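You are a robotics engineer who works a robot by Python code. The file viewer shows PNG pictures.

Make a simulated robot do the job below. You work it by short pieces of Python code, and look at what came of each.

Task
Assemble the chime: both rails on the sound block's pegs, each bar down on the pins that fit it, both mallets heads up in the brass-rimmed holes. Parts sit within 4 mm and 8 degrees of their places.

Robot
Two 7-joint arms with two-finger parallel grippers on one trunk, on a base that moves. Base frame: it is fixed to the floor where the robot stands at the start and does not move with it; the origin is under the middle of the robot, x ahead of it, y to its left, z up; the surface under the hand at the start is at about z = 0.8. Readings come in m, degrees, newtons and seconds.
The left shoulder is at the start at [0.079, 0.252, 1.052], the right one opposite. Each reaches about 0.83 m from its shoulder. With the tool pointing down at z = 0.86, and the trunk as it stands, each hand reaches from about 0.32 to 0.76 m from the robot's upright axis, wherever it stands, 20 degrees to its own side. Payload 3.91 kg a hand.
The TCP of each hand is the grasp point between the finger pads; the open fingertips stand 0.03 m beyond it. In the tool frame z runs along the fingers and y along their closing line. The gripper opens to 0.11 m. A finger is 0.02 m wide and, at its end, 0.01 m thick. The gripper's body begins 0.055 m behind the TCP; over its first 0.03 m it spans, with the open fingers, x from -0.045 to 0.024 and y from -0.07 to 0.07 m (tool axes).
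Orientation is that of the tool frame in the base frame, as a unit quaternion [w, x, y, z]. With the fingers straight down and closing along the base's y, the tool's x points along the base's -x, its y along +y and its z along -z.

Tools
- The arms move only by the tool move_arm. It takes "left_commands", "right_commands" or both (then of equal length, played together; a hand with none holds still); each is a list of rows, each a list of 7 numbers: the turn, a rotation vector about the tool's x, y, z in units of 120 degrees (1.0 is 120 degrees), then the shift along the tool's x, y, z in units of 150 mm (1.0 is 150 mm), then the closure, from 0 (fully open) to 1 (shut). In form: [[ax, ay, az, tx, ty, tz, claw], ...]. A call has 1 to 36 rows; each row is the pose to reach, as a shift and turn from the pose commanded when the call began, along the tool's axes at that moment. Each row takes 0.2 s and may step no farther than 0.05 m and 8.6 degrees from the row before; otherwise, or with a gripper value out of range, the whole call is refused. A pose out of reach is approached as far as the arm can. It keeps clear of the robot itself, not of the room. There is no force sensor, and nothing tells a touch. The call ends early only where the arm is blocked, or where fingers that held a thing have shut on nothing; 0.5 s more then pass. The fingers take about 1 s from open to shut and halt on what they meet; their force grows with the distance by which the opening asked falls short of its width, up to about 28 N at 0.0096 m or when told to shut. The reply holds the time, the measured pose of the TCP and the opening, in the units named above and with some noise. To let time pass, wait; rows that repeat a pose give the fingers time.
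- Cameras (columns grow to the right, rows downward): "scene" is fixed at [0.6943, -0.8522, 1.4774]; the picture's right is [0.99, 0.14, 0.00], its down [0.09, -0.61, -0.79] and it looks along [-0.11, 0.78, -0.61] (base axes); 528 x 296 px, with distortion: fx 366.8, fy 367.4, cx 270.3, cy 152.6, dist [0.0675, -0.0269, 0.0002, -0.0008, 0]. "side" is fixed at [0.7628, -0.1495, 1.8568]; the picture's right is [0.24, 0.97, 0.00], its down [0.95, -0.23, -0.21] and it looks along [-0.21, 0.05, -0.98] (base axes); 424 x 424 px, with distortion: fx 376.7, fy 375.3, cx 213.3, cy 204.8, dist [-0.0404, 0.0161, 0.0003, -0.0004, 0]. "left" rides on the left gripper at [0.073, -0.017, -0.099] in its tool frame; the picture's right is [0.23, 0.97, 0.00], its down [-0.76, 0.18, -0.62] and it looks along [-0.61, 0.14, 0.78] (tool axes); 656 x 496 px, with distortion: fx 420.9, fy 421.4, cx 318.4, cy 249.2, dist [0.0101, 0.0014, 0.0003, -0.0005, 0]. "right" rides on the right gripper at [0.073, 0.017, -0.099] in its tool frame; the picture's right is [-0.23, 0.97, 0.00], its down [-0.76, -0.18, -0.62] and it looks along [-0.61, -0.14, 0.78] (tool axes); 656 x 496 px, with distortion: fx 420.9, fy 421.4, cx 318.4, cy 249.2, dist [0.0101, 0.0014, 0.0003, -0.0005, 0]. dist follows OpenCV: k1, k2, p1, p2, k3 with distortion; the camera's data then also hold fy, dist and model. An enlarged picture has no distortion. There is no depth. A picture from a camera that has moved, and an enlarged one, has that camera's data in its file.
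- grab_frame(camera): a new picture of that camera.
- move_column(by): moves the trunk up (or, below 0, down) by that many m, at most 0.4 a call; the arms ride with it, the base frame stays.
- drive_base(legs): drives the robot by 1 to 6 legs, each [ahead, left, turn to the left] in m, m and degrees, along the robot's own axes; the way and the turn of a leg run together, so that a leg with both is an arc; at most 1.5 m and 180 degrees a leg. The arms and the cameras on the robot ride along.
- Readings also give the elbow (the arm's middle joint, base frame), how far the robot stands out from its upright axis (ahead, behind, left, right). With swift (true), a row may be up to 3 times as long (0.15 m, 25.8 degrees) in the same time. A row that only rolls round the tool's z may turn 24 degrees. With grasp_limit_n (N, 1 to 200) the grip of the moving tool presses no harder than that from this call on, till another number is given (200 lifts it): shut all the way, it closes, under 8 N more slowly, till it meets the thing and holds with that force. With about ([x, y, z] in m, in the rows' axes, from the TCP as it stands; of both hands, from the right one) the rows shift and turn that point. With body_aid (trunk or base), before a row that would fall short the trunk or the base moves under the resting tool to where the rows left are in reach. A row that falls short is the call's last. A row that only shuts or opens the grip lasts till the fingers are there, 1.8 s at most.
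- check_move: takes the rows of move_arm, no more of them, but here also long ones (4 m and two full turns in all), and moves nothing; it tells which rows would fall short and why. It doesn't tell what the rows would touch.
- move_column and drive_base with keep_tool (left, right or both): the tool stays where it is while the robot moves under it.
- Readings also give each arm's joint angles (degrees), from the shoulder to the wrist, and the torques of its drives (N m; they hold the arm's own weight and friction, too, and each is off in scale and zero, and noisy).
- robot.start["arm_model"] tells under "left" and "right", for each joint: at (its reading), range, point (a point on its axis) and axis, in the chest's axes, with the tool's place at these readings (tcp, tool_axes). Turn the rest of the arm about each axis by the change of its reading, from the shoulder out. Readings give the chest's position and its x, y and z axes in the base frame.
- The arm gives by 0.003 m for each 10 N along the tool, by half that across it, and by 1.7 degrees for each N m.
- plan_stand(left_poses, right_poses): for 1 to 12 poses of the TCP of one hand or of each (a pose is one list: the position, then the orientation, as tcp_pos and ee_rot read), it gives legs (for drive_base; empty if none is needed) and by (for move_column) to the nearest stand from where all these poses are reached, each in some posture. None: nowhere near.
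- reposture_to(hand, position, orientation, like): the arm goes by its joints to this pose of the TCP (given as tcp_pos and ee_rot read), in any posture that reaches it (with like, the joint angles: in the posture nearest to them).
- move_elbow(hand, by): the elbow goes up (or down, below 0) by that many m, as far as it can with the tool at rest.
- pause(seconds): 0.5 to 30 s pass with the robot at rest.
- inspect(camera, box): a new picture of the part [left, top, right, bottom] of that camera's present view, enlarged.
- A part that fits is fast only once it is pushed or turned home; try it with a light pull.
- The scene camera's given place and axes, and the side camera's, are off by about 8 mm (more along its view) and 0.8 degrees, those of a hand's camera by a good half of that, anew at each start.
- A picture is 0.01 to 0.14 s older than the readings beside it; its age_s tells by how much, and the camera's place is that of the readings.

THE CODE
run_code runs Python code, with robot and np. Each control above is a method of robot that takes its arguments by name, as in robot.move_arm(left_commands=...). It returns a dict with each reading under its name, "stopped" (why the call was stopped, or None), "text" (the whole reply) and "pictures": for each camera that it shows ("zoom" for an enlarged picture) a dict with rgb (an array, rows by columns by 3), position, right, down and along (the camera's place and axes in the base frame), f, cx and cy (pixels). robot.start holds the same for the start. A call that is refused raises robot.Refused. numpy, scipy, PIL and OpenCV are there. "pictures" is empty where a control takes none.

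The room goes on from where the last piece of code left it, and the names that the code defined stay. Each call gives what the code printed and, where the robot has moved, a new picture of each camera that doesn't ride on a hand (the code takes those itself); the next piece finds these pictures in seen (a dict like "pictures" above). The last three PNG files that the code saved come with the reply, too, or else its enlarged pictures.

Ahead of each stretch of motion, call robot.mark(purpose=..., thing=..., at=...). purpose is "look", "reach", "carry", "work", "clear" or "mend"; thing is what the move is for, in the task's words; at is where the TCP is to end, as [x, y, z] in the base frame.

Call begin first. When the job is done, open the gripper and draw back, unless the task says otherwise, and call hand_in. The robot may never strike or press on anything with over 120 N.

Request:
begin()

```text
The code runs in /workdir/runs/start0.
time: 0.0
left_tcp_pos: [0.3545, 0.087, 1.0669]
left_ee_rot: [0.0, 0.001, 1.0, 0.0]
left_finger_gap: 0.1102
left_joint angles: [134.7, 24.7, -62.9, 118.0, 116.3, -112.0, 101.1]
left_joint torques: [11.19, 0.11, 7.46, -1.34, 0.01, 0.06, -0.01]
left_elbow: [0.3824, 0.3677, 1.1307]
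right_tcp_pos: [0.3073, -0.198, 1.1635]
right_ee_rot: [0.0, 0.0, 1.0, 0.001]
right_finger_gap: 0.11
right_joint angles: [156.4, 44.7, -66.6, 117.8, -42.4, 115.2, -90.4]
right_joint torques: [10.91, -2.85, 5.11, -4.12, -0.05, 0.03, -0.02]
right_elbow: [0.2841, -0.4691, 1.1994]
trunk travel left (down, up): [-0.314, 0.2]
robot x, y, heading: [-0.0036, -0.0004, 0.1]
stands out: [0.451, 0.313, 0.438, 0.54]
chest position: [0.0627, -0.0005, 1.063]
chest axes: [[0.84, 0.0, -0.5426], [0.0, 1.0, 0.0], [0.5426, 0.0, 0.84]]
at 0 s; pictures: scene, side
```

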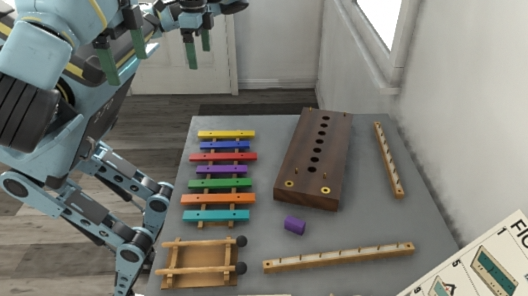

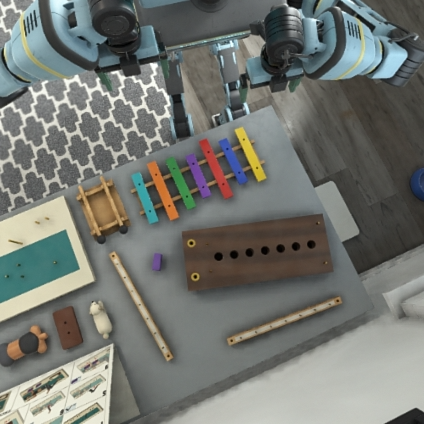

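```python
from PIL import Image
import json
print(robot.start.keys())
print(robot.start['arm_model'])
for k,p in robot.start['pictures'].items():
    print(k,{a:(b if a!='rgb' else b.shape) for a,b in p.items()})
r=robot.inspect(camera='side',box=[110,110,290,240])
print(r['text'])
z=r['pictures']['zoom'];print({a:(b if a!='rgb' else b.shape) for a,b in z.items()})
r=robot.inspect(camera='side',box=[170,190,350,320])
r=robot.inspect(camera='side',box=[0,330,130,424])
```

```text
dict_keys(['stopped', 'text', 'time', 'left_tcp_pos', 'left_ee_rot', 'left_finger_gap', 'left_joint angles', 'left_joint torques', 'left_elbow', 'right_tcp_pos', 'right_ee_rot', 'right_finger_gap', 'right_joint angles', 'right_joint torques', 'right_elbow', 'trunk travel left (down, up)', 'robot x, y, heading', 'stands out', 'chest position', 'chest axes', 'pictures', 'arm_model'])
{'left': {'at': [134.72, 24.73, -62.85, 118.0, 116.27, -111.97, 101.09], 'range': [[-66.0, 170.0], [-23.0, 147.0], [-147.0, 147.0], [2.0, 144.0], [-164.0, 164.0], [-115.0, 115.0], [-172.0, 172.0]], 'point': [[0.02, 0.182, 0.0], [0.02, 0.252, 0.0], [0.0844, 0.2938, 0.0638], [0.2331, 0.367, 0.2303], [0.2147, 0.2772, 0.2768], [0.1409, 0.0871, 0.3223], [0.1708, 0.0871, 0.2761]], 'axis': [[0.0, -1.0, 0.0], [-0.7037, 0.0, 0.7105], [-0.6454, -0.4184, -0.6391], [0.7618, -0.4144, -0.4979], [0.353, 0.91, -0.2175], [-0.8243, 0.1925, -0.5324], [-0.5425, 0.0, 0.84]], 'slides': [False, False, False, False, False, False, False], 'tcp': [0.244, 0.0871, 0.1627], 'tool_axes': [[-0.84, 0.0001, -0.5425], [0.0001, 1.0, 0.0001], [0.5425, 0.0, -0.84]]}, 'right': {'at': [156.41, 44.72, -66.61, 117.81, -42.44, 115.16, -90.39], 'range': [[-66.0, 170.0], [-23.0, 147.0], [-147.0, 147.0], [2.0, 144.0], [-164.0, 164.0], [-115.0, 115.0], [-172.0, 172.0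]], 'point': [[0.02, -0.182, 0.0], [0.02, -0.252, 0.0], [0.0484, -0.3222, 0.065], [0.1115, -0.4666, 0.2392], [0.0954, -0.3872, 0.3024], [0.0482, -0.1981, 0.3777], [0.078, -0.1981, 0.3315]], 'axis': [[0.0, -1.0, 0.0], [0.9164, 0.0, -0.4002], [0.2844, -0.7036, 0.6512], [-0.9529, -0.2821, 0.1114], [-0.2258, 0.9051, 0.3602], [-0.8399, 0.0065, -0.5428], [0.5428, -0.0001, -0.8399]], 'slides': [False, False, False, False, False, False, False], 'tcp': [0.1513, -0.1981, 0.2181], 'tool_axes': [[-0.8399, -0.0004, -0.5428], [-0.0003, 1.0, -0.0003], [0.5428, -0.0001, -0.8399]]}}
scene {'position': array([ 0.6943, -0.8522,  1.4774]), 'right': array([0.9902, 0.1398, 0.    ]), 'down': array([ 0.0857, -0.6069, -0.7902]), 'along': array([-0.1105,  0.7824, -0.6129]), 'f': 366.8, 'cx': 270.3, 'cy': 152.6, 'fy': 367.4, 'dist': array([ 0.0675, -0.0269,  0.0002, -0.0008,  0.    ]), 'model': 'radial', 'age_s': 0.104, 'rgb': (296, 528, 3)}
right {'position': array([ 0.2341, -0.1814,  1.2638]), 'right': array([ 2.264e-01,  9.740e-01, -2.000e-04]), 'down': array([ 0.7615, -0.1768,  0.6236]), 'along': array([ 0.6073, -0.1414, -0.7818]), 'f': 420.9, 'cx': 318.4, 'cy': 249.2, 'fy': 421.4, 'dist': array([ 0.0101,  0.0014,  0.0003, -0.0005,  0.    ]), 'model': 'radial', 'age_s': 0.029, 'rgb': (496, 656, 3)}
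left {'position': array([0.282 , 0.0701, 1.166 ]), 'right': array([-2.278e-01,  9.737e-01,  7.000e-04]), 'down': array([0.7607, 0.1775, 0.6244]), 'along': array([ 0.6079,  0.1428, -0.7811]), 'f': 420.9, 'cx': 318.4, 'cy': 249.2, 'fy': 421.4, 'dist': array([ 0.0101,  0.0014,  0.0003, -0.0005,  0.    ]), 'model': 'radial', 'age_s': 0.047, 'rgb': (496, 656, 3)}
side {'position': array([ 0.7628, -0.1495,  1.8568]), 'right': array([0.237 , 0.9715, 0.    ]), 'down': array([ 0.9492, -0.2316, -0.2128]), 'along': array([-0.2068,  0.0504, -0.9771]), 'f': 376.7, 'cx': 213.3, 'cy': 204.8, 'fy': 375.3, 'dist': array([-0.0404,  0.0161,  0.0003, -0.0004,  0.    ]), 'model': 'radial', 'age_s': 0.061, 'rgb': (424, 424, 3)}
2.34 times; it has an f, cx and cy of its own
{'position': array([ 0.7628, -0.1495,  1.8568]), 'right': array([0.237 , 0.9715, 0.    ]), 'down': array([ 0.9492, -0.2316, -0.2128]), 'along': array([-0.2068,  0.0504, -0.9771]), 'f': 882.9, 'cx': 243.2, 'cy': 282.6, 'age_s': 0.061, 'rgb': (424, 424, 3)}
at 0 s; pictures: 002_zoom.png, 003_zoom.png, 004_zoom.png
```

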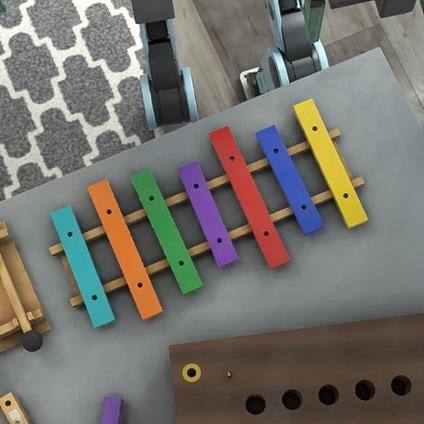

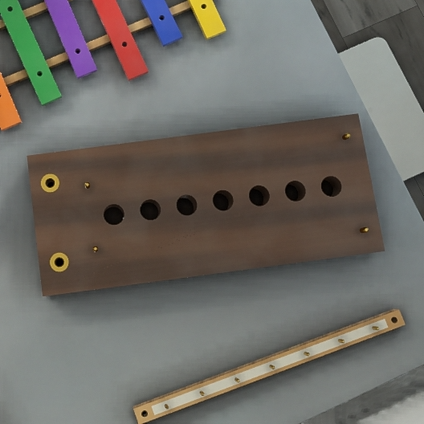

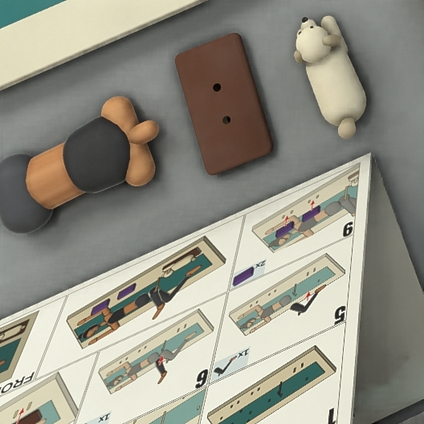

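```python
def save(p,name,s=1):
    im=Image.fromarray(p['rgb'] if isinstance(p,dict) else p)
    if s!=1: im=im.resize((int(im.width*s),int(im.height*s)),Image.LANCZOS)
    im.save(name)
L0=robot.grab_frame(camera='left')['pictures']['left']
R0=robot.grab_frame(camera='right')['pictures']['right']
save(L0,'L.png',1.5);save(R0,'R.png',1.5)
save(robot.start['pictures']['scene'],'S.png',2.5)
```

```text
at 0 s; pictures: L.png, R.png, S.png
```

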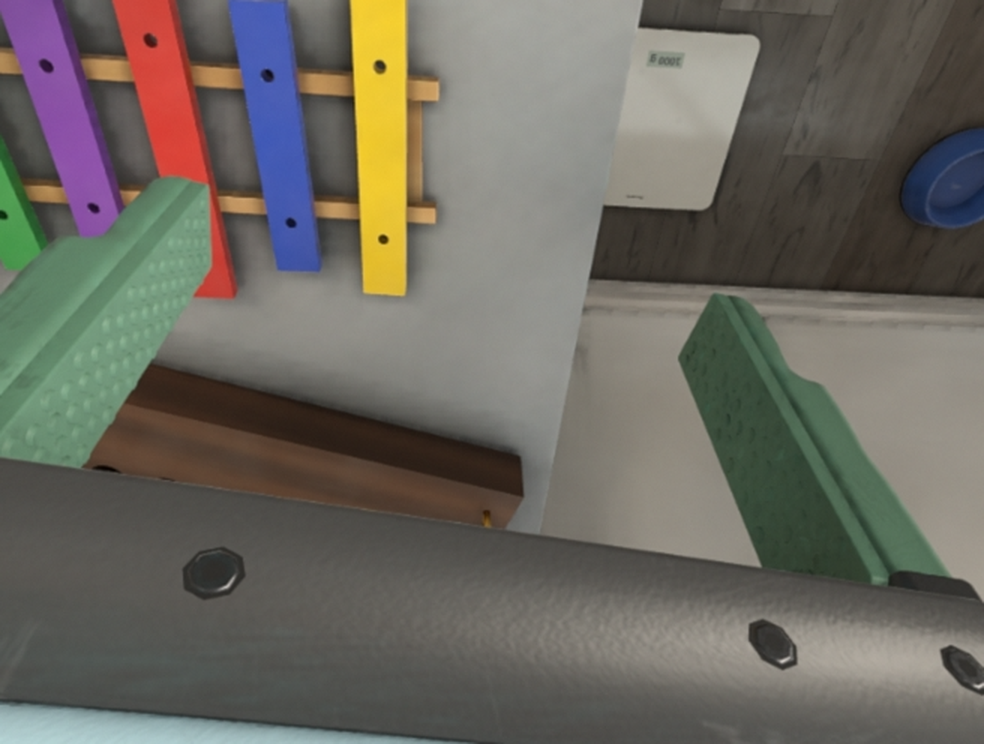

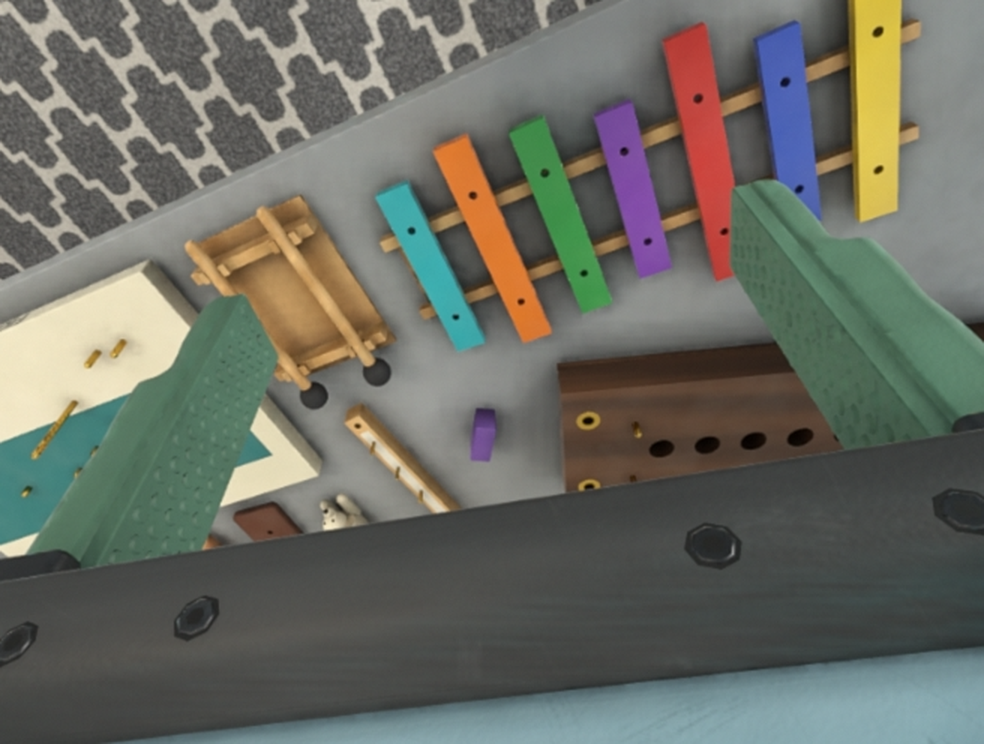

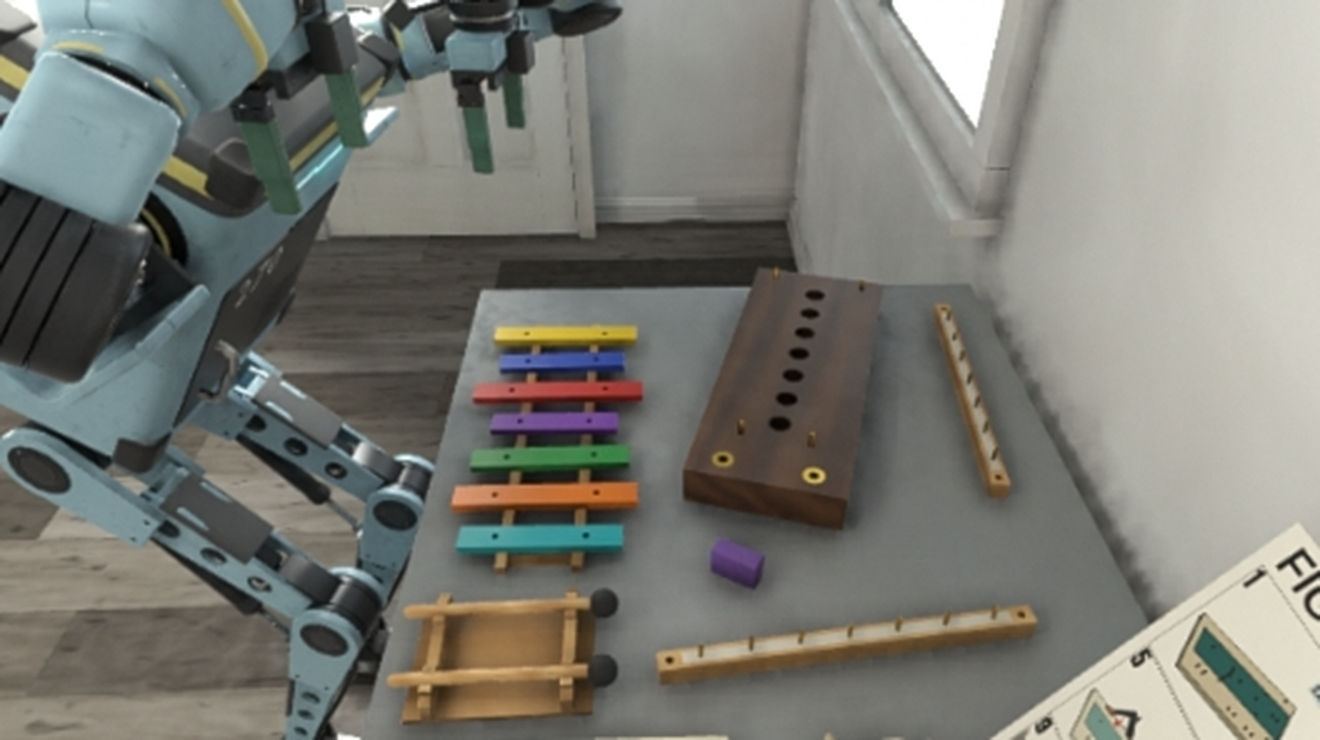

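```python
import cv2
from PIL import ImageDraw
def zoom(cam,cx,cy,w):
    # square-ish box centered
    H,W={'side':(424,424),'scene':(296,528),'left':(496,656),'right':(496,656)}[cam]
    h=w*H/W
    box=[cx-w/2,cy-h/2,cx+w/2,cy+h/2]
    box=[int(round(b)) for b in box]
    dx=max(0,-box[0])-max(0,box[2]-W); dy=max(0,-box[1])-max(0,box[3]-H)
    box=[box[0]+dx,box[1]+dy,box[2]+dx,box[3]+dy]
    r=robot.inspect(camera=cam,box=box)
    p=r['pictures']['zoom']; p['cam']=cam
    return p
def mosaic(ps,name,cols=2,s=1,grid=True):
    ims=[]
    for i,p in enumerate(ps):
        im=Image.fromarray(p['rgb'] if isinstance(p,dict) else p)
        im=im.resize((int(im.width*s),int(im.height*s)),Image.LANCZOS)
        d=ImageDraw.Draw(im); d.text((3,3),str(i),fill=(255,0,0))
        ims.append(im)
    w=max(i.width for i in ims);h=max(i.height for i in ims)
    rows=(len(ims)+cols-1)//cols
    M=Image.new('RGB',(w*cols,h*rows))
    for i,im in enumerate(ims): M.paste(im,((i%cols)*w,(i//cols)*h))
    M.save(name)
Z={}
Z['sc']=[zoom('scene',305,185,88),zoom('scene',327,120,88),zoom('scene',390,180,88),zoom('scene',382,135,88),zoom('scene',295,262,88),zoom('scene',385,250,88)]
mosaic(Z['sc'],'a.png')
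Z['sc2']=[zoom('scene',202,262,110),zoom('scene',220,205,88),zoom('scene',220,175,88),zoom('scene',224,145,88)]
mosaic(Z['sc2'],'b.png')
Z['sd']=[zoom('side',205,260,70),zoom('side',305,243,70),zoom('side',255,333,70),zoom('side',318,310,70),zoom('side',125,280,70),zoom('side',157,335,70)]
mosaic(Z['sd'],'c.png',cols=3)
```

```text
at 0 s; pictures: a.png, b.png, c.png
```

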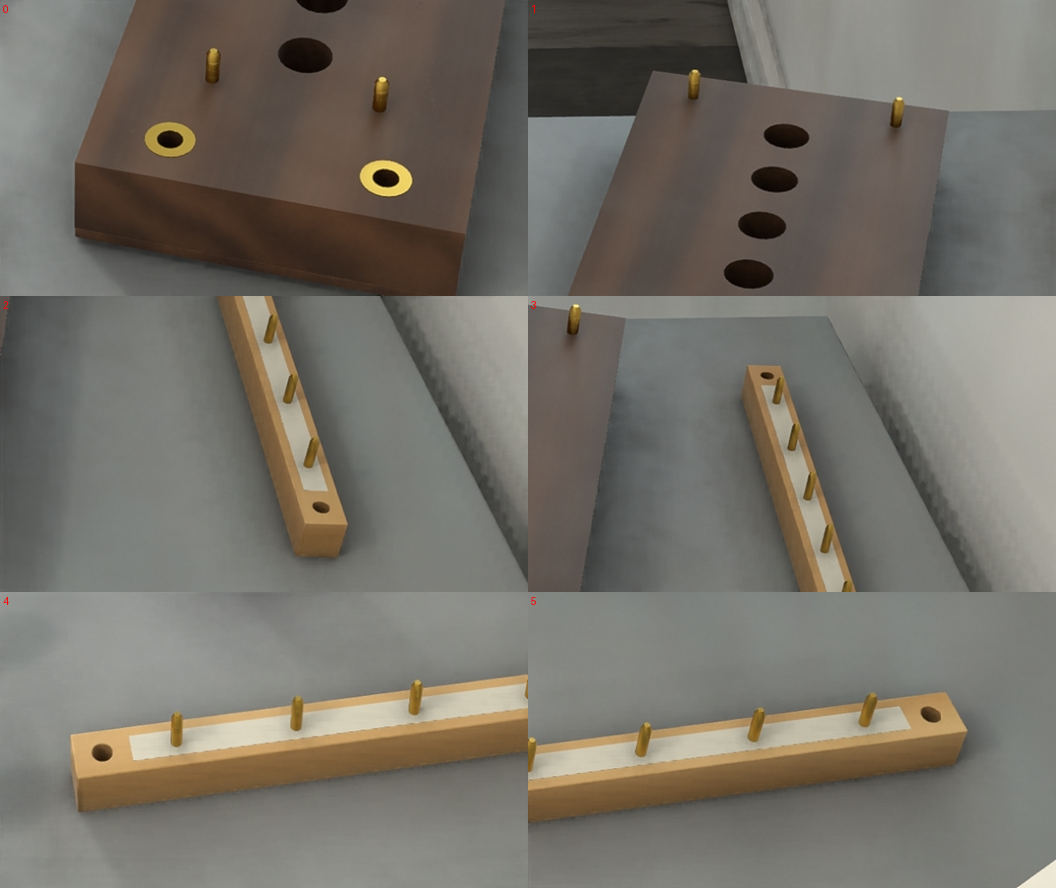

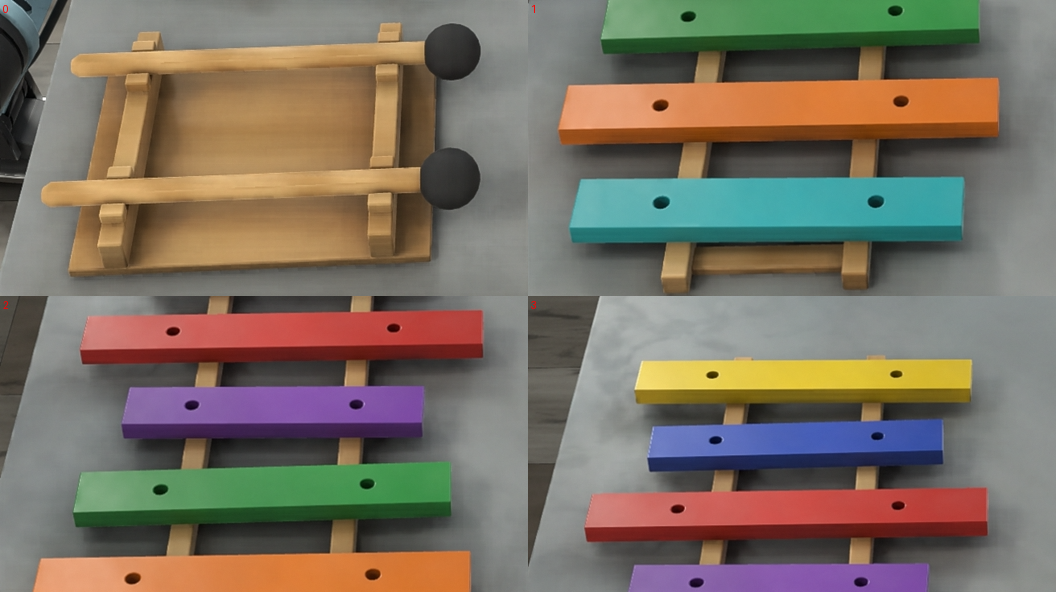

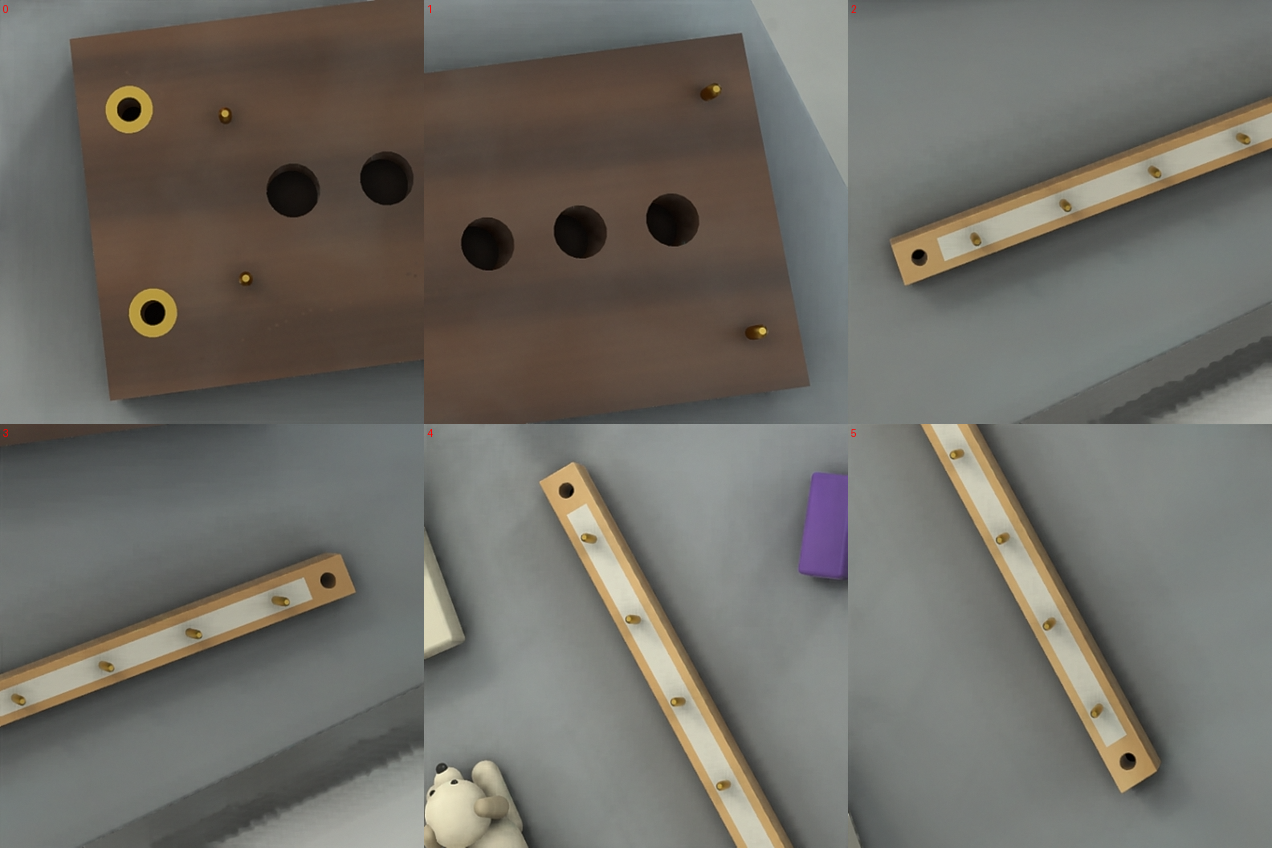

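```python
from scipy.spatial.transform import Rotation as Rot
from scipy.optimize import least_squares
from scipy import ndimage as ndi
np.set_printoptions(precision=4,suppress=True,linewidth=160)
def camR(p):
    M=np.array([p['right'],p['down'],p['along']],float).T
    u,s,vt=np.linalg.svd(M); return u@vt
def norm_xy(p,uv):
    uv=np.asarray(uv,float)
    if 'dist' in p:
        K=np.array([[p['f'],0,p['cx']],[0,p['fy'],p['cy']],[0,0,1]])
        return cv2.undistortPoints(uv.reshape(-1,1,2),K,np.array(p['dist'])).reshape(uv.shape)
    return (uv-[p['cx'],p['cy']])/p['f']
CORR={c:np.zeros(6) for c in ['side','scene','left','right']}
def campose(p,corr=None):
    c=CORR[p['cam']] if corr is None else corr
    R=camR(p)
    return np.array(p['position'])+R@c[:3], R@Rot.from_rotvec(c[3:]).as_matrix()
def ray(p,uv):
    o,R=campose(p); n=norm_xy(p,uv); d=R@np.array([n[0],n[1],1.]); return o,d/np.linalg.norm(d)
def onz(p,uv,z):
    o,d=ray(p,uv); return o+d*(z-o[2])/d[2]
def proj(p,X):
    o,R=campose(p); X=np.asarray(X,float); q=(X.reshape(-1,3)-o)@R
    if 'dist' in p:
        K=np.array([[p['f'],0,p['cx']],[0,p['fy'],p['cy']],[0,0,1]])
        uv=cv2.projectPoints(q,np.zeros(3),np.zeros(3),K,np.array(p['dist']))[0].reshape(-1,2)
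    else: uv=q[:,:2]/q[:,2:]*p['f']+[p['cx'],p['cy']]
    return uv[0] if X.ndim==1 else uv
def tri(rays):
    A=np.zeros((3,3));b=np.zeros(3)
    for o,d in rays:
        M=np.eye(3)-np.outer(d,d);A+=M;b+=M@o
    X=np.linalg.solve(A,b)
    return X,[np.linalg.norm(np.cross(X-o,d)) for o,d in rays]
def grab(c):
    p=robot.grab_frame(camera=c)['pictures'][c]; p['cam']=c; return p
F={c:grab(c) for c in CORR}
for i in range(4):
    r=robot.grab_frame(camera='left'); p=r['pictures']['left']; print(r.keys(),p['position'],p['along'],p['right'])
print(zoom('left',300,200,110)['position'])
# rough triangulation
sc=Z['sc'];sd=Z['sd']
print('ring1',tri([ray(sc[0],(170,139)),ray(sd[0],(129,109))]))
print('ring2',tri([ray(sc[0],(386,178)),ray(sd[0],(153,312))]))
print('peg',tri([ray(sc[0],(214,50)),ray(sd[0],(225,114))]))
print('peg',tri([ray(sc[0],(383,79)),ray(sd[0],(246,278))]))
print('peg',tri([ray(sc[1],(695-528,71)),ray(sd[1],(715-424,89))]))
print('peg',tri([ray(sc[1],(899-528,98)),ray(sd[1],(762-424,331))]))
print('railA',tri([ray(sc[2],(321,507-296)),ray(sd[2],(919-848,257))]))
print('railA',tri([ray(sc[3],(767-528,376-296)),ray(sd[3],(328,580-424))]))
print('railB',tri([ray(sc[4],(102,752-592)),ray(sd[4],(566-424,490-424))]))
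print('railB',tri([ray(sc[5],(931-528,714-592)),ray(sd[5],(1128-848,761-424))]))
```

```text
dict_keys(['stopped', 'text', 'taken', 'pictures']) [0.282  0.0701 1.166 ] [ 0.6079  0.1428 -0.7811] [-0.2278  0.9737  0.0007]
dict_keys(['stopped', 'text', 'taken', 'pictures']) [0.282  0.0701 1.166 ] [ 0.6079  0.1428 -0.7811] [-0.2278  0.9737  0.0007]
dict_keys(['stopped', 'text', 'taken', 'pictures']) [0.282  0.0701 1.166 ] [ 0.6079  0.1428 -0.7811] [-0.2278  0.9737  0.0007]
dict_keys(['stopped', 'text', 'taken', 'pictures']) [0.282  0.0701 1.166 ] [ 0.6079  0.1428 -0.7811] [-0.2278  0.9737  0.0007]
[0.282  0.0701 1.166 ]
ring1 (array([ 0.6428, -0.1797,  0.8595]), [np.float64(0.003739620390157929), np.float64(0.0037396203901578573)])
ring2 (array([ 0.7318, -0.1897,  0.8585]), [np.float64(0.004632933675646043), np.float64(0.004632933675646056)])
peg (array([ 0.657 , -0.1393,  0.876 ]), [np.float64(0.0038764348935985135), np.float64(0.0038764348935985083)])
peg (array([ 0.728 , -0.1472,  0.8751]), [np.float64(0.004724029786388801), np.float64(0.004724029786388562)])
peg (array([0.6744, 0.1568, 0.8829]), [np.float64(0.005336204042454141), np.float64(0.005336204042454202)])
peg (array([0.7802, 0.1455, 0.8819]), [np.float64(0.006207058547554264), np.float64(0.006207058547554358)])
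railA (array([ 0.915 , -0.1377,  0.8321]), [np.float64(0.006353939588469887), np.float64(0.00635393958847005)])
railA (array([0.8849, 0.159 , 0.8385]), [np.float64(0.007395827309202741), np.float64(0.007395827309202959)])
railB (array([ 0.6221, -0.3951,  0.8284]), [np.float64(0.002708441559041707), np.float64(0.0027084415590415446)])
railB (array([ 0.9128, -0.3056,  0.8284]), [np.float64(0.005651767266915781), np.float64(0.005651767266915705)])
at 0 s; pictures: 031_zoom.png
```

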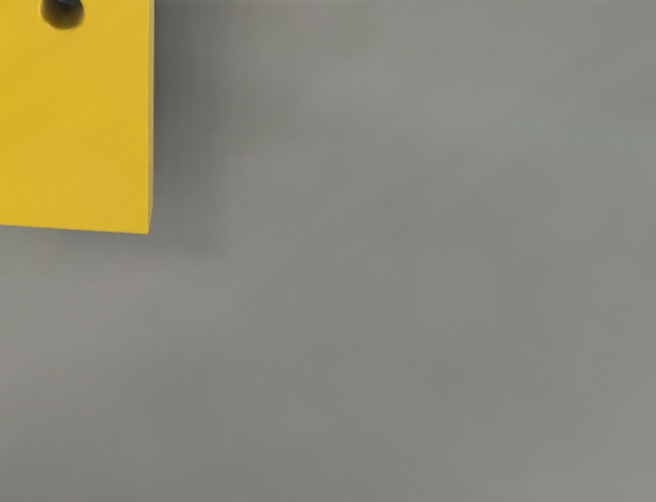

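```python
def find_hole(p,uv,rad,thr=0.5,dbg=None):
    """ellipse of a dark hole near uv (pixels of p), rad = approx radius px"""
    im=cv2.GaussianBlur(p['rgb'].astype(np.float32),(0,0),0.7)
    H,W=im.shape[:2]
    u,v=uv; w=int(rad*3+6)
    x0,x1,y0,y1=max(0,int(u)-w),min(W,int(u)+w),max(0,int(v)-w),min(H,int(v)+w)
    g=im.max(2)
    # locate: darkest blob vs. surround
    s=cv2.GaussianBlur(g,(0,0),rad*0.5)/ (cv2.GaussianBlur(g,(0,0),rad*1.2)+1)
    yy,xx=np.mgrid[:H,:W]
    s2=s+ (np.hypot(xx-u,yy-v)>rad*1.3)*10
    cy,cx=np.unravel_index(np.argmin(s2),s2.shape); c=np.array([cx,cy],float)
    for it in range(3):
        pts=[]
        rs=np.arange(0,rad*1.7,0.2)
        for a in np.linspace(0,2*np.pi,48,endpoint=False):
            d=np.array([np.cos(a),np.sin(a)])
            q=c+rs[:,None]*d
            pr=ndi.map_coordinates(g,[q[:,1],q[:,0]],order=1,mode='nearest')
            pts.append(pr)
        P=np.array(pts); bg=np.median(P[:,int(len(rs)*0.8):])
        E=[]
        for k,a in enumerate(np.linspace(0,2*np.pi,48,endpoint=False)):
            pr=P[k]; 
            idx=np.where(pr>bg*0.9)[0]
            if len(idx)==0 or idx[0]<3: continue
            i=idx[0]; gr=np.gradient(pr); lo=max(0,i-14); hi=min(len(rs),i+3)
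            wv=np.clip(gr[lo:hi],0,None)**2
            if wv.sum()==0: continue
            rr=(rs[lo:hi]*wv).sum()/wv.sum()
            E.append(c+rr*np.array([np.cos(a),np.sin(a)]))
        E=np.array(E,np.float32)
        for k in range(3):
            el=cv2.fitEllipse(E)
            (ex,ey),(A,B),an=el; t=np.radians(an)
            q=(E-[ex,ey])@np.array([[np.cos(t),-np.sin(t)],[np.sin(t),np.cos(t)]])
            res=(np.hypot(q[:,0]/(A/2),q[:,1]/(B/2))-1)*(A+B)/4
            keep=np.abs(res)<max(0.35,2*np.std(res))
            if keep.sum()>10: E=E[keep]
        c=np.array(el[0])
    if dbg is not None:
        S=100/(2*w)
        M=np.array([[S,0,50-S*c[0]],[0,S,50-S*c[1]]])
        t=cv2.warpAffine(p['rgb'],M,(100,100),flags=cv2.INTER_CUBIC)
        cv2.ellipse(t,((50,50),(el[1][0]*S,el[1][1]*S),el[2]),(255,255,255),1)
        dbg.append(t)
    return c,el,np.std(res)
BARS=['teal','orange','green','purple','red','blue','yellow']
z['cam']='side'
g_side=[(70,234),(94,297),(109,212),(140,285),(151,198),(181,263),(196,186),(220,240),(232,158),(266,233),(276,151),(304,207),(314,128),(346,196)]
g_scene=[(496,536),(585,535),(496,494),(596,492),(507,457),(594,455),(520,422),(589,421),(513,390),(604,390),(528,361),(596,360),(527,334),(604,333)]
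g_right=[(411,230),(456,317),(473,195),(521,301),(545,173),(584,273),(624,151),(647,241),(698,98),(724,231),(785,82),(799,188),(878,32),(878,170)]
names=[b+s for b in BARS for s in ('_n','_f')]
G=[] # name, cam, ray(o,d), radius m
for n,a,b,c in zip(names,g_side,g_scene,g_right):
    G.append((n,'side',ray(z,a),.004)); G.append((n,'scene',ray(F['scene'],(np.array(b)+.5)/2.5-.5),.004)); G.append((n,'right',ray(F['right'],(np.array(c)+.5)/1.5-.5),.004))
for n,a in dict(purple_n=(46,66),purple_f=(93,208),red_n=(150,40),blue_n=(267,75),blue_f=(291,223),yellow_n=(380,67),yellow_f=(383,239)).items():
    G.append((n,'left',ray(F['left'],(np.array(a)+.5)/1.5-.5),.004))
G+=[('ring1','scene',ray(sc[0],(170,139)),.0055),('ring1','side',ray(sd[0],(129,109)),.0055),('ring1','right',ray(F['right'],(588/1.5,420/1.5)),.0055),
('ring2','scene',ray(sc[0],(386,178)),.0055),('ring2','side',ray(sd[0],(153,312)),.0055),
('A0','scene',ray(sc[2],(321,507-296)),.0035),('A0','side',ray(sd[2],(919-848,257)),.0035),
('A1','scene',ray(sc[3],(767-528,376-296)),.0035),('A1','side',ray(sd[3],(328,580-424)),.0035),
('B0','scene',ray(sc[4],(102,752-592)),.0035),('B0','side',ray(sd[4],(566-424,490-424)),.0035),
('B1','scene',ray(sc[5],(931-528,714-592)),.0035),('B1','side',ray(sd[5],(1128-848,761-424)),.0035)]
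ZW={'side':70,'scene':88,'left':110,'right':110}
OBS=[];dbg=[]
for n,c,(o,d),rad in G:
    X=o+d*(0.83-o[2])/d[2]
    uv=proj(F[c],X); p=zoom(c,uv[0],uv[1],ZW[c])
    dist=(X-o)@p['along']
    cc,el,sd_=find_hole(p,proj(p,X),rad*p['f']/dist,dbg=dbg)
    OBS.append(dict(n=n,p=p,uv=cc,sd=sd_)); print(len(OBS)-1,n,c,np.round(np.array(el[1])*dist/p['f']*1000,2),round(sd_,2))
mosaic(dbg,'a.png',cols=12)
```

```text
0 teal_n side [6.06 6.19] 0.06
1 teal_n scene [4.86 6.69] 0.07
2 teal_n right [5.72 6.39] 0.16
3 teal_f side [6.18 6.33] 0.05
4 teal_f scene [4.88 6.49] 0.09
5 teal_f right [5.2  6.22] 0.15
6 orange_n side [6.01 6.28] 0.09
7 orange_n scene [4.59 6.56] 0.08
8 orange_n right [6.02 6.27] 0.14
9 orange_f side [6.03 6.29] 0.1
10 orange_f scene [4.61 6.38] 0.06
11 orange_f right [5.24 6.28] 0.15
12 green_n side [6.07 6.19] 0.1
13 green_n scene [4.48 6.53] 0.1
14 green_n right [6.05 6.5 ] 0.18
15 green_f side [6.26 6.28] 0.07
16 green_f scene [4.43 6.38] 0.09
17 green_f right [5.41 6.41] 0.16
18 purple_n side [6.03 6.2 ] 0.08
19 purple_n scene [4.24 6.51] 0.06
20 purple_n right [5.91 6.99] 0.14
21 purple_f side [6.14 6.28] 0.1
22 purple_f scene [4.21 6.23] 0.05
23 purple_f right [5.4  6.75] 0.16
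24 red_n side [6.13 6.24] 0.05
25 red_n scene [4.05 6.41] 0.06
26 red_n right [5.87 7.31] 0.13
27 red_f side [6.22 6.29] 0.06
28 red_f scene [4.   6.24] 0.08
29 red_f right [5.3  6.93] 0.12
30 blue_n side [6.08 6.27] 0.03
31 blue_n scene [3.85 6.36] 0.07
32 blue_n right [5.74 7.84] 0.13
33 blue_f side [6.1  6.28] 0.05
34 blue_f scene [3.86 6.14] 0.07
35 blue_f right [5.37 7.5 ] 0.14
36 yellow_n side [6.   6.29] 0.04
37 yellow_n scene [3.7  6.39] 0.06
38 yellow_n right [5.62 8.24] 0.14
39 yellow_f side [6.03 6.33] 0.04
40 yellow_f scene [3.73 6.19] 0.06
41 yellow_f right [5.14 7.84] 0.16
42 purple_n left [5.34 8.32] 0.14
43 purple_f left [4.99 7.6 ] 0.2
44 red_n left [5.73 8.02] 0.15
45 blue_n left [5.96 7.49] 0.22
46 blue_f left [5.51 6.88] 0.17
47 yellow_n left [6.21 7.1 ] 0.22
48 yellow_f left [5.62 6.49] 0.16
49 ring1 scene [ 7.63 11.26] 0.07
50 ring1 side [10.85 10.99] 0.06
51 ring1 right [ 8.07 11.38] 0.09
52 ring2 scene [ 7.67 11.38] 0.06
53 ring2 side [10.95 11.12] 0.05
54 A0 scene [4.61 7.52] 0.08
55 A0 side [6.8  7.16] 0.1
56 A1 scene [3.72 7.23] 0.09
57 A1 side [6.66 7.32] 0.11
58 B0 scene [6.02 7.08] 0.09
59 B0 side [6.65 7.12] 0.07
60 B1 scene [5.19 7.85] 0.09
61 B1 side [6.94 7.26] 0.11
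at 0 s; pictures: a.png
```

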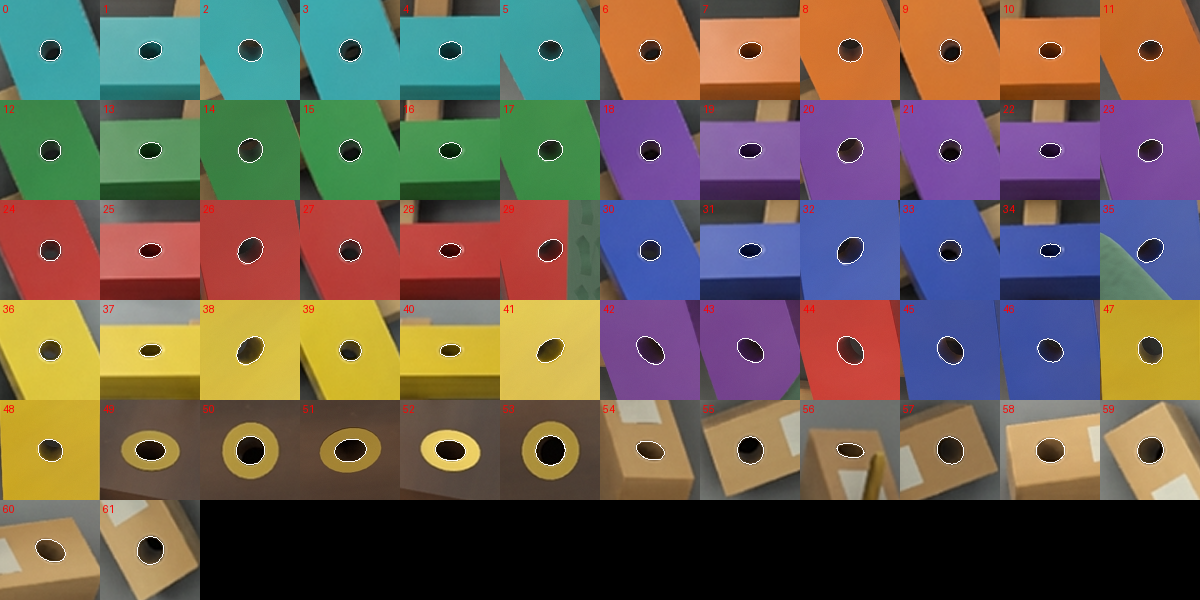

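```python
dbg=[]
hs_side=[(114,214),(150,210),(186,205),(223,200),(259,196),(295,191),(331,186)]
zz=robot.inspect(camera='side',box=[170,190,350,320])['pictures']['zoom'];zz['cam']='side'
hs_scene=[(780,424),(786,399),(793,375),(799,353),(805,333),(810,313),(815,295)]
hs_right=[(661,448),(707,444),(753,440),(799,436)]
G=[]
for i in range(7):
    G.append((f'H{i}','side',ray(zz,hs_side[i]),.012));G.append((f'H{i}','scene',ray(F['scene'],np.array(hs_scene[i])/2.5),.012))
    if i<4:G.append((f'H{i}','right',ray(F['right'],np.array(hs_right[i])/1.5),.012))
for n,c,(o,d),rad in G:
    X=o+d*(0.85-o[2])/d[2]
    uv=proj(F[c],X); p=zoom(c,uv[0],uv[1],ZW[c])
    dist=(X-o)@p['along']
    cc,el,sd_=find_hole(p,proj(p,X),rad*p['f']/dist,dbg=dbg)
    OBS.append(dict(n=n,p=p,uv=cc,sd=sd_)); print(len(OBS)-1,n,c,np.round(np.array(el[1])*dist/p['f']*1000,2),round(sd_,2))
mosaic(dbg,'a.png',cols=12)
def grp(n):
    if n.endswith('_n') or n.endswith('_f'): return 'bar'
    if n[0]=='H' or n.startswith('ring'): return 'blk'
    if n in('A0','A1','B0','B1'): return 'rail'
    if n.startswith('peg'): return 'peg'
    return n
CAMS=['side','scene','left','right']
SIG={'side':[.005,.005,.008]+[np.radians(.5)]*3,'scene':[.005,.005,.008]+[np.radians(.5)]*3,'left':[.003,.003,.004]+[np.radians(.3)]*3,'right':[.003,.003,.004]+[np.radians(.3)]*3}
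PTS={}
EXTRA=[]  # callables(corr dict)->residuals
def bundle(verbose=True):
    ns=sorted(set(o['n'] for o in OBS)); gs=sorted(set(grp(n) for n in ns))
    views=sorted(set((o['p']['cam'],)+tuple(o['p']['position']) for o in OBS if o['p']['cam'] in('left','right')))
    X0={}
    for n in ns:
        rs=[ray(o['p'],o['uv']) for o in OBS if o['n']==n]
        X0[n]=PTS[n] if n in PTS else tri(rs)[0]
    x0=np.concatenate([np.concatenate([CORR[c] for c in CAMS]),np.concatenate([X0[n][:2] for n in ns]),[np.mean([X0[n][2] for n in ns if grp(n)==g]) for g in gs],np.zeros(6*len(views))])
    ci=np.array([CAMS.index(o['p']['cam']) for o in OBS]); ni=np.array([ns.index(o['n']) for o in OBS]); gi=np.array([gs.index(grp(n)) for n in ns])
    vi=np.array([views.index((o['p']['cam'],)+tuple(o['p']['position'])) if o['p']['cam'] in('left','right') else len(views) for o in OBS])
    Rs=np.array([camR(o['p']) for o in OBS]); Os=np.array([o['p']['position'] for o in OBS]); N=np.array([norm_xy(o['p'],o['uv']) for o in OBS]); sg=np.array([o.get('sig',0.4)/o['p']['f'] for o in OBS])
    a=24;b=a+2*len(ns);c_=b+len(gs)
    sig=np.concatenate([SIG[c] for c in CAMS])
    def fun(x,parts=False):
        C=x[:24].reshape(4,6); P=np.c_[x[a:b].reshape(-1,2),x[b:c_][gi]]; V=np.r_[x[c_:],np.zeros(6)].reshape(-1,6)
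        cc=C[ci]+V[vi]
        q=np.einsum('nij,ni->nj',Rs,P[ni]-Os)-cc[:,:3]
        q=Rot.from_rotvec(cc[:,3:]).inv().apply(q)
        r=(q[:,:2]/q[:,2:]-N)/sg[:,None]
        if parts: return C,P,V,r
        ex=[f(dict(zip(CAMS,C))) for f in EXTRA]
        return np.concatenate([r.ravel(),x[:24]/sig,(V[:-1]/([.0004]*3+[np.radians(.06)]*3)).ravel()]+ex)
    s=least_squares(fun,x0,loss='soft_l1',f_scale=2.5,x_scale=1e-3)
    C,P,V,r=fun(s.x,True)
    cov=np.linalg.inv(s.jac.T@s.jac); sd=np.sqrt(np.diag(cov))
    for i,c in enumerate(CAMS):
        CORR[c]=C[i].copy()
        if verbose: print(c,C[i,:3]*1000,np.degrees(C[i,3:]),'+-',(sd[6*i:6*i+3]*1000).round(1),np.degrees(sd[6*i+3:6*i+6]).round(2),'rms',np.sqrt(np.mean(r[ci==i]**2)).round(2))
    for i,n in enumerate(ns): PTS[n]=P[i]
    if verbose:
        print('pt sd',sd[a:b].reshape(-1,2).mean(0)*1000,sd[b:c_].mean()*1000)
        for k in np.where(np.abs(r).max(1)>3)[0]: print('outl',k,OBS[k]['n'],OBS[k]['p']['cam'],r[k])
    return V
bundle()
for n in PTS: print(n,PTS[n])
for b in BARS: print(b,np.linalg.norm(PTS[b+'_n']-PTS[b+'_f']))
print(np.linalg.norm(PTS['A0']-PTS['A1']),np.linalg.norm(PTS['B0']-PTS['B1']),np.linalg.norm(PTS['H0']-PTS['H6'])/6,np.linalg.norm(PTS['ring1']-PTS['ring2']))
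```

```text
62 H0 side [23.18 27.67] 1.38
63 H0 scene [15.61 24.15] 0.1
64 H0 right [17.03 28.59] 2.37
65 H1 side [23.48 23.77] 0.1
66 H1 scene [15.04 24.2 ] 0.08
67 H1 right [16.79 25.7 ] 2.77
68 H2 side [23.37 23.77] 0.12
69 H2 scene [14.6  24.21] 0.07
70 H2 right [15.53 24.81] 0.16
71 H3 side [23.25 23.87] 0.09
72 H3 scene [14.07 24.21] 0.08
73 H3 right [15.29 25.29] 0.17
74 H4 side [23.14 24.  ] 0.1
75 H4 scene [13.68 24.32] 0.06
76 H5 side [23.02 24.06] 0.09
77 H5 scene [13.24 24.23] 0.07
78 H6 side [22.88 24.12] 0.1
79 H6 scene [12.85 24.34] 0.08
side [ 0.2009 -2.9231 -5.9556] [-0.206   0.276   0.0686] +- [2.6 2.8 4.9] [0.08 0.09 0.16] rms 0.69
scene [ 0.192   1.3935 10.6046] [-0.3    -0.4008 -0.2345] +- [3.1 2.8 5.2] [0.03 0.13 0.11] rms 1.24
left [1.3287 0.577  2.9642] [-0.5453  0.0846 -0.0043] +- [2.4 2.1 2.5] [0.12 0.14 0.14] rms 0.2
right [-2.7803  0.9278 -1.1741] [-0.4368  0.0277  0.3313] +- [2.2 2.  2.5] [0.08 0.13 0.14] rms 0.92
pt sd [2.67   2.3055] 3.3486515320804635
outl 63 H0 scene [-6.6926  3.9473]
outl 65 H1 side [4.0562 0.1788]
outl 66 H1 scene [ 1.5694 -3.5359]
outl 67 H1 right [-3.1558 -1.6969]
A0 [ 0.9145 -0.1325  0.8209]
A1 [0.8844 0.1717 0.8209]
B0 [ 0.6203 -0.3936  0.8209]
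B1 [ 0.912  -0.3028  0.8209]
H0 [ 0.6915 -0.1146  0.8474]
H1 [ 0.6976 -0.0704  0.8474]
H2 [ 0.702  -0.0292  0.8474]
H3 [0.7068 0.0127 0.8474]
H4 [0.7117 0.0546 0.8474]
H5 [0.7163 0.0966 0.8474]
H6 [0.7212 0.1386 0.8474]
blue_f [0.4707 0.0038 0.8199]
blue_n [ 0.3917 -0.0113  0.8199]
green_f [ 0.5039 -0.1586  0.8199]
green_n [ 0.4151 -0.1756  0.8199]
orange_f [ 0.5184 -0.2131  0.8199]
orange_n [ 0.4194 -0.2302  0.8199]
purple_f [ 0.4873 -0.1069  0.8199]
purple_n [ 0.4128 -0.1184  0.8199]
red_f [ 0.4925 -0.0492  0.8199]
red_n [ 0.3887 -0.0672  0.8199]
ring1 [ 0.6401 -0.1758  0.8474]
ring2 [ 0.7298 -0.186   0.8474]
teal_f [ 0.5205 -0.2695  0.8199]
teal_n [ 0.4361 -0.2826  0.8199]
yellow_f [0.4689 0.058  0.8199]
yellow_n [0.3746 0.0434 0.8199]
teal 0.08538309809095247
orange 0.10040735786393082
green 0.09040897647435764
purple 0.07540511338844548
red 0.10537185047873118
blue 0.08042370491701639
yellow 0.09542233051378386
0.30566738384908526 0.30547058278053196 0.04248650436936278 0.09023533172944063
at 0 s; pictures: a.png
```

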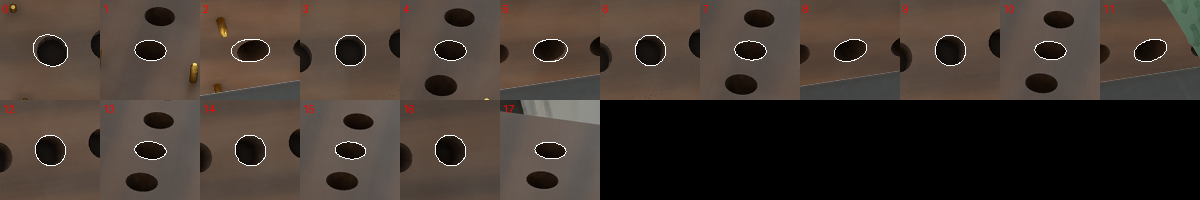

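```python
OBS=[o for o in OBS if o['sd']<0.5 and o['n']!='H0']
bundle()
def T(*a):
    X,e=tri([ray(a[i],a[i+1]) for i in range(0,len(a),2)]); return X.round(4),(np.array(e)*1000).round(2)
print('peg',T(sc[0],(214,50),sd[0],(225,114)))
print('peg',T(sc[0],(383,79),sd[0],(246,278)))
print('peg',T(sc[1],(695-528,71),sd[1],(715-424,89)))
print('peg',T(sc[1],(899-528,98),sd[1],(762-424,331)))
for n in PTS: print(n,PTS[n])
m=zoom('side',102,209,70); m2=zoom('right',190,200,170); m3=zoom('scene',202,262,100)
Z['m']=[m,m2,m3]
mosaic([m,m2,m3],'a.png',s=1.3)
crop=lambda p,x,y,w=30:cv2.resize(p['rgb'][max(0,y-w):y+w,max(0,x-w):x+w],None,fx=5,fy=5,interpolation=cv2.INTER_CUBIC)
mosaic([crop(sc[0],214,65),crop(sc[0],382,95),crop(sc[1],695-528,85),crop(sc[1],899-528,110),crop(sd[0],225,114),crop(sd[0],246,278),crop(sd[1],715-424,89),crop(sd[1],762-424,331),crop(sc[4],176,728-592),crop(sc[4],296,712-592),crop(sd[4],588-424,538-424),crop(sd[2],975-848,238)],'b.png',cols=4)
save(F['side'],'c.png',2.5)
```

```text
side [ 0.1792 -3.0528 -5.9578] [-0.2133  0.2834  0.0743] +- [2.6 2.8 4.9] [0.08 0.09 0.16] rms 0.32
scene [ 0.127   1.2736 10.5777] [-0.3103 -0.3954 -0.2353] +- [3.1 2.8 5.2] [0.03 0.13 0.11] rms 0.41
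left [1.4527 0.703  3.0175] [-0.5194  0.0935  0.0069] +- [2.4 2.1 2.5] [0.12 0.14 0.14] rms 0.19
right [-2.98    0.8808 -1.0045] [-0.4207  0.0585  0.3458] +- [2.2 2.  2.5] [0.08 0.13 0.14] rms 0.32
pt sd [2.6646 2.3209] 3.3514797424552842
peg (array([ 0.6541, -0.1346,  0.8633]), array([0.03, 0.03]))
peg (array([ 0.7258, -0.1425,  0.8631]), array([0.21, 0.21]))
peg (array([0.6704, 0.1699, 0.8637]), array([0.04, 0.04]))
peg (array([0.7781, 0.1581, 0.8637]), array([0.02, 0.02]))
A0 [ 0.9146 -0.1324  0.8207]
A1 [0.8845 0.1718 0.8207]
B0 [ 0.6203 -0.3935  0.8207]
B1 [ 0.912  -0.3027  0.8207]
H0 [ 0.6915 -0.1146  0.8474]
H1 [ 0.6974 -0.0711  0.8472]
H2 [ 0.702  -0.029   0.8472]
H3 [0.7068 0.0129 0.8472]
H4 [0.7117 0.0548 0.8472]
H5 [0.7164 0.0968 0.8472]
H6 [0.7212 0.1388 0.8472]
blue_f [0.4707 0.004  0.8197]
blue_n [ 0.3916 -0.0111  0.8197]
green_f [ 0.5038 -0.1585  0.8197]
green_n [ 0.415  -0.1755  0.8197]
orange_f [ 0.5183 -0.213   0.8197]
orange_n [ 0.4194 -0.2301  0.8197]
purple_f [ 0.4873 -0.1067  0.8197]
purple_n [ 0.4128 -0.1183  0.8197]
red_f [ 0.4925 -0.0491  0.8197]
red_n [ 0.3887 -0.0671  0.8197]
ring1 [ 0.6401 -0.1757  0.8472]
ring2 [ 0.7298 -0.1859  0.8472]
teal_f [ 0.5204 -0.2694  0.8197]
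teal_n [ 0.4361 -0.2825  0.8197]
yellow_f [0.4689 0.0582 0.8197]
yellow_n [0.3746 0.0435 0.8197]
at 0 s; pictures: a.png, b.png, c.png
```

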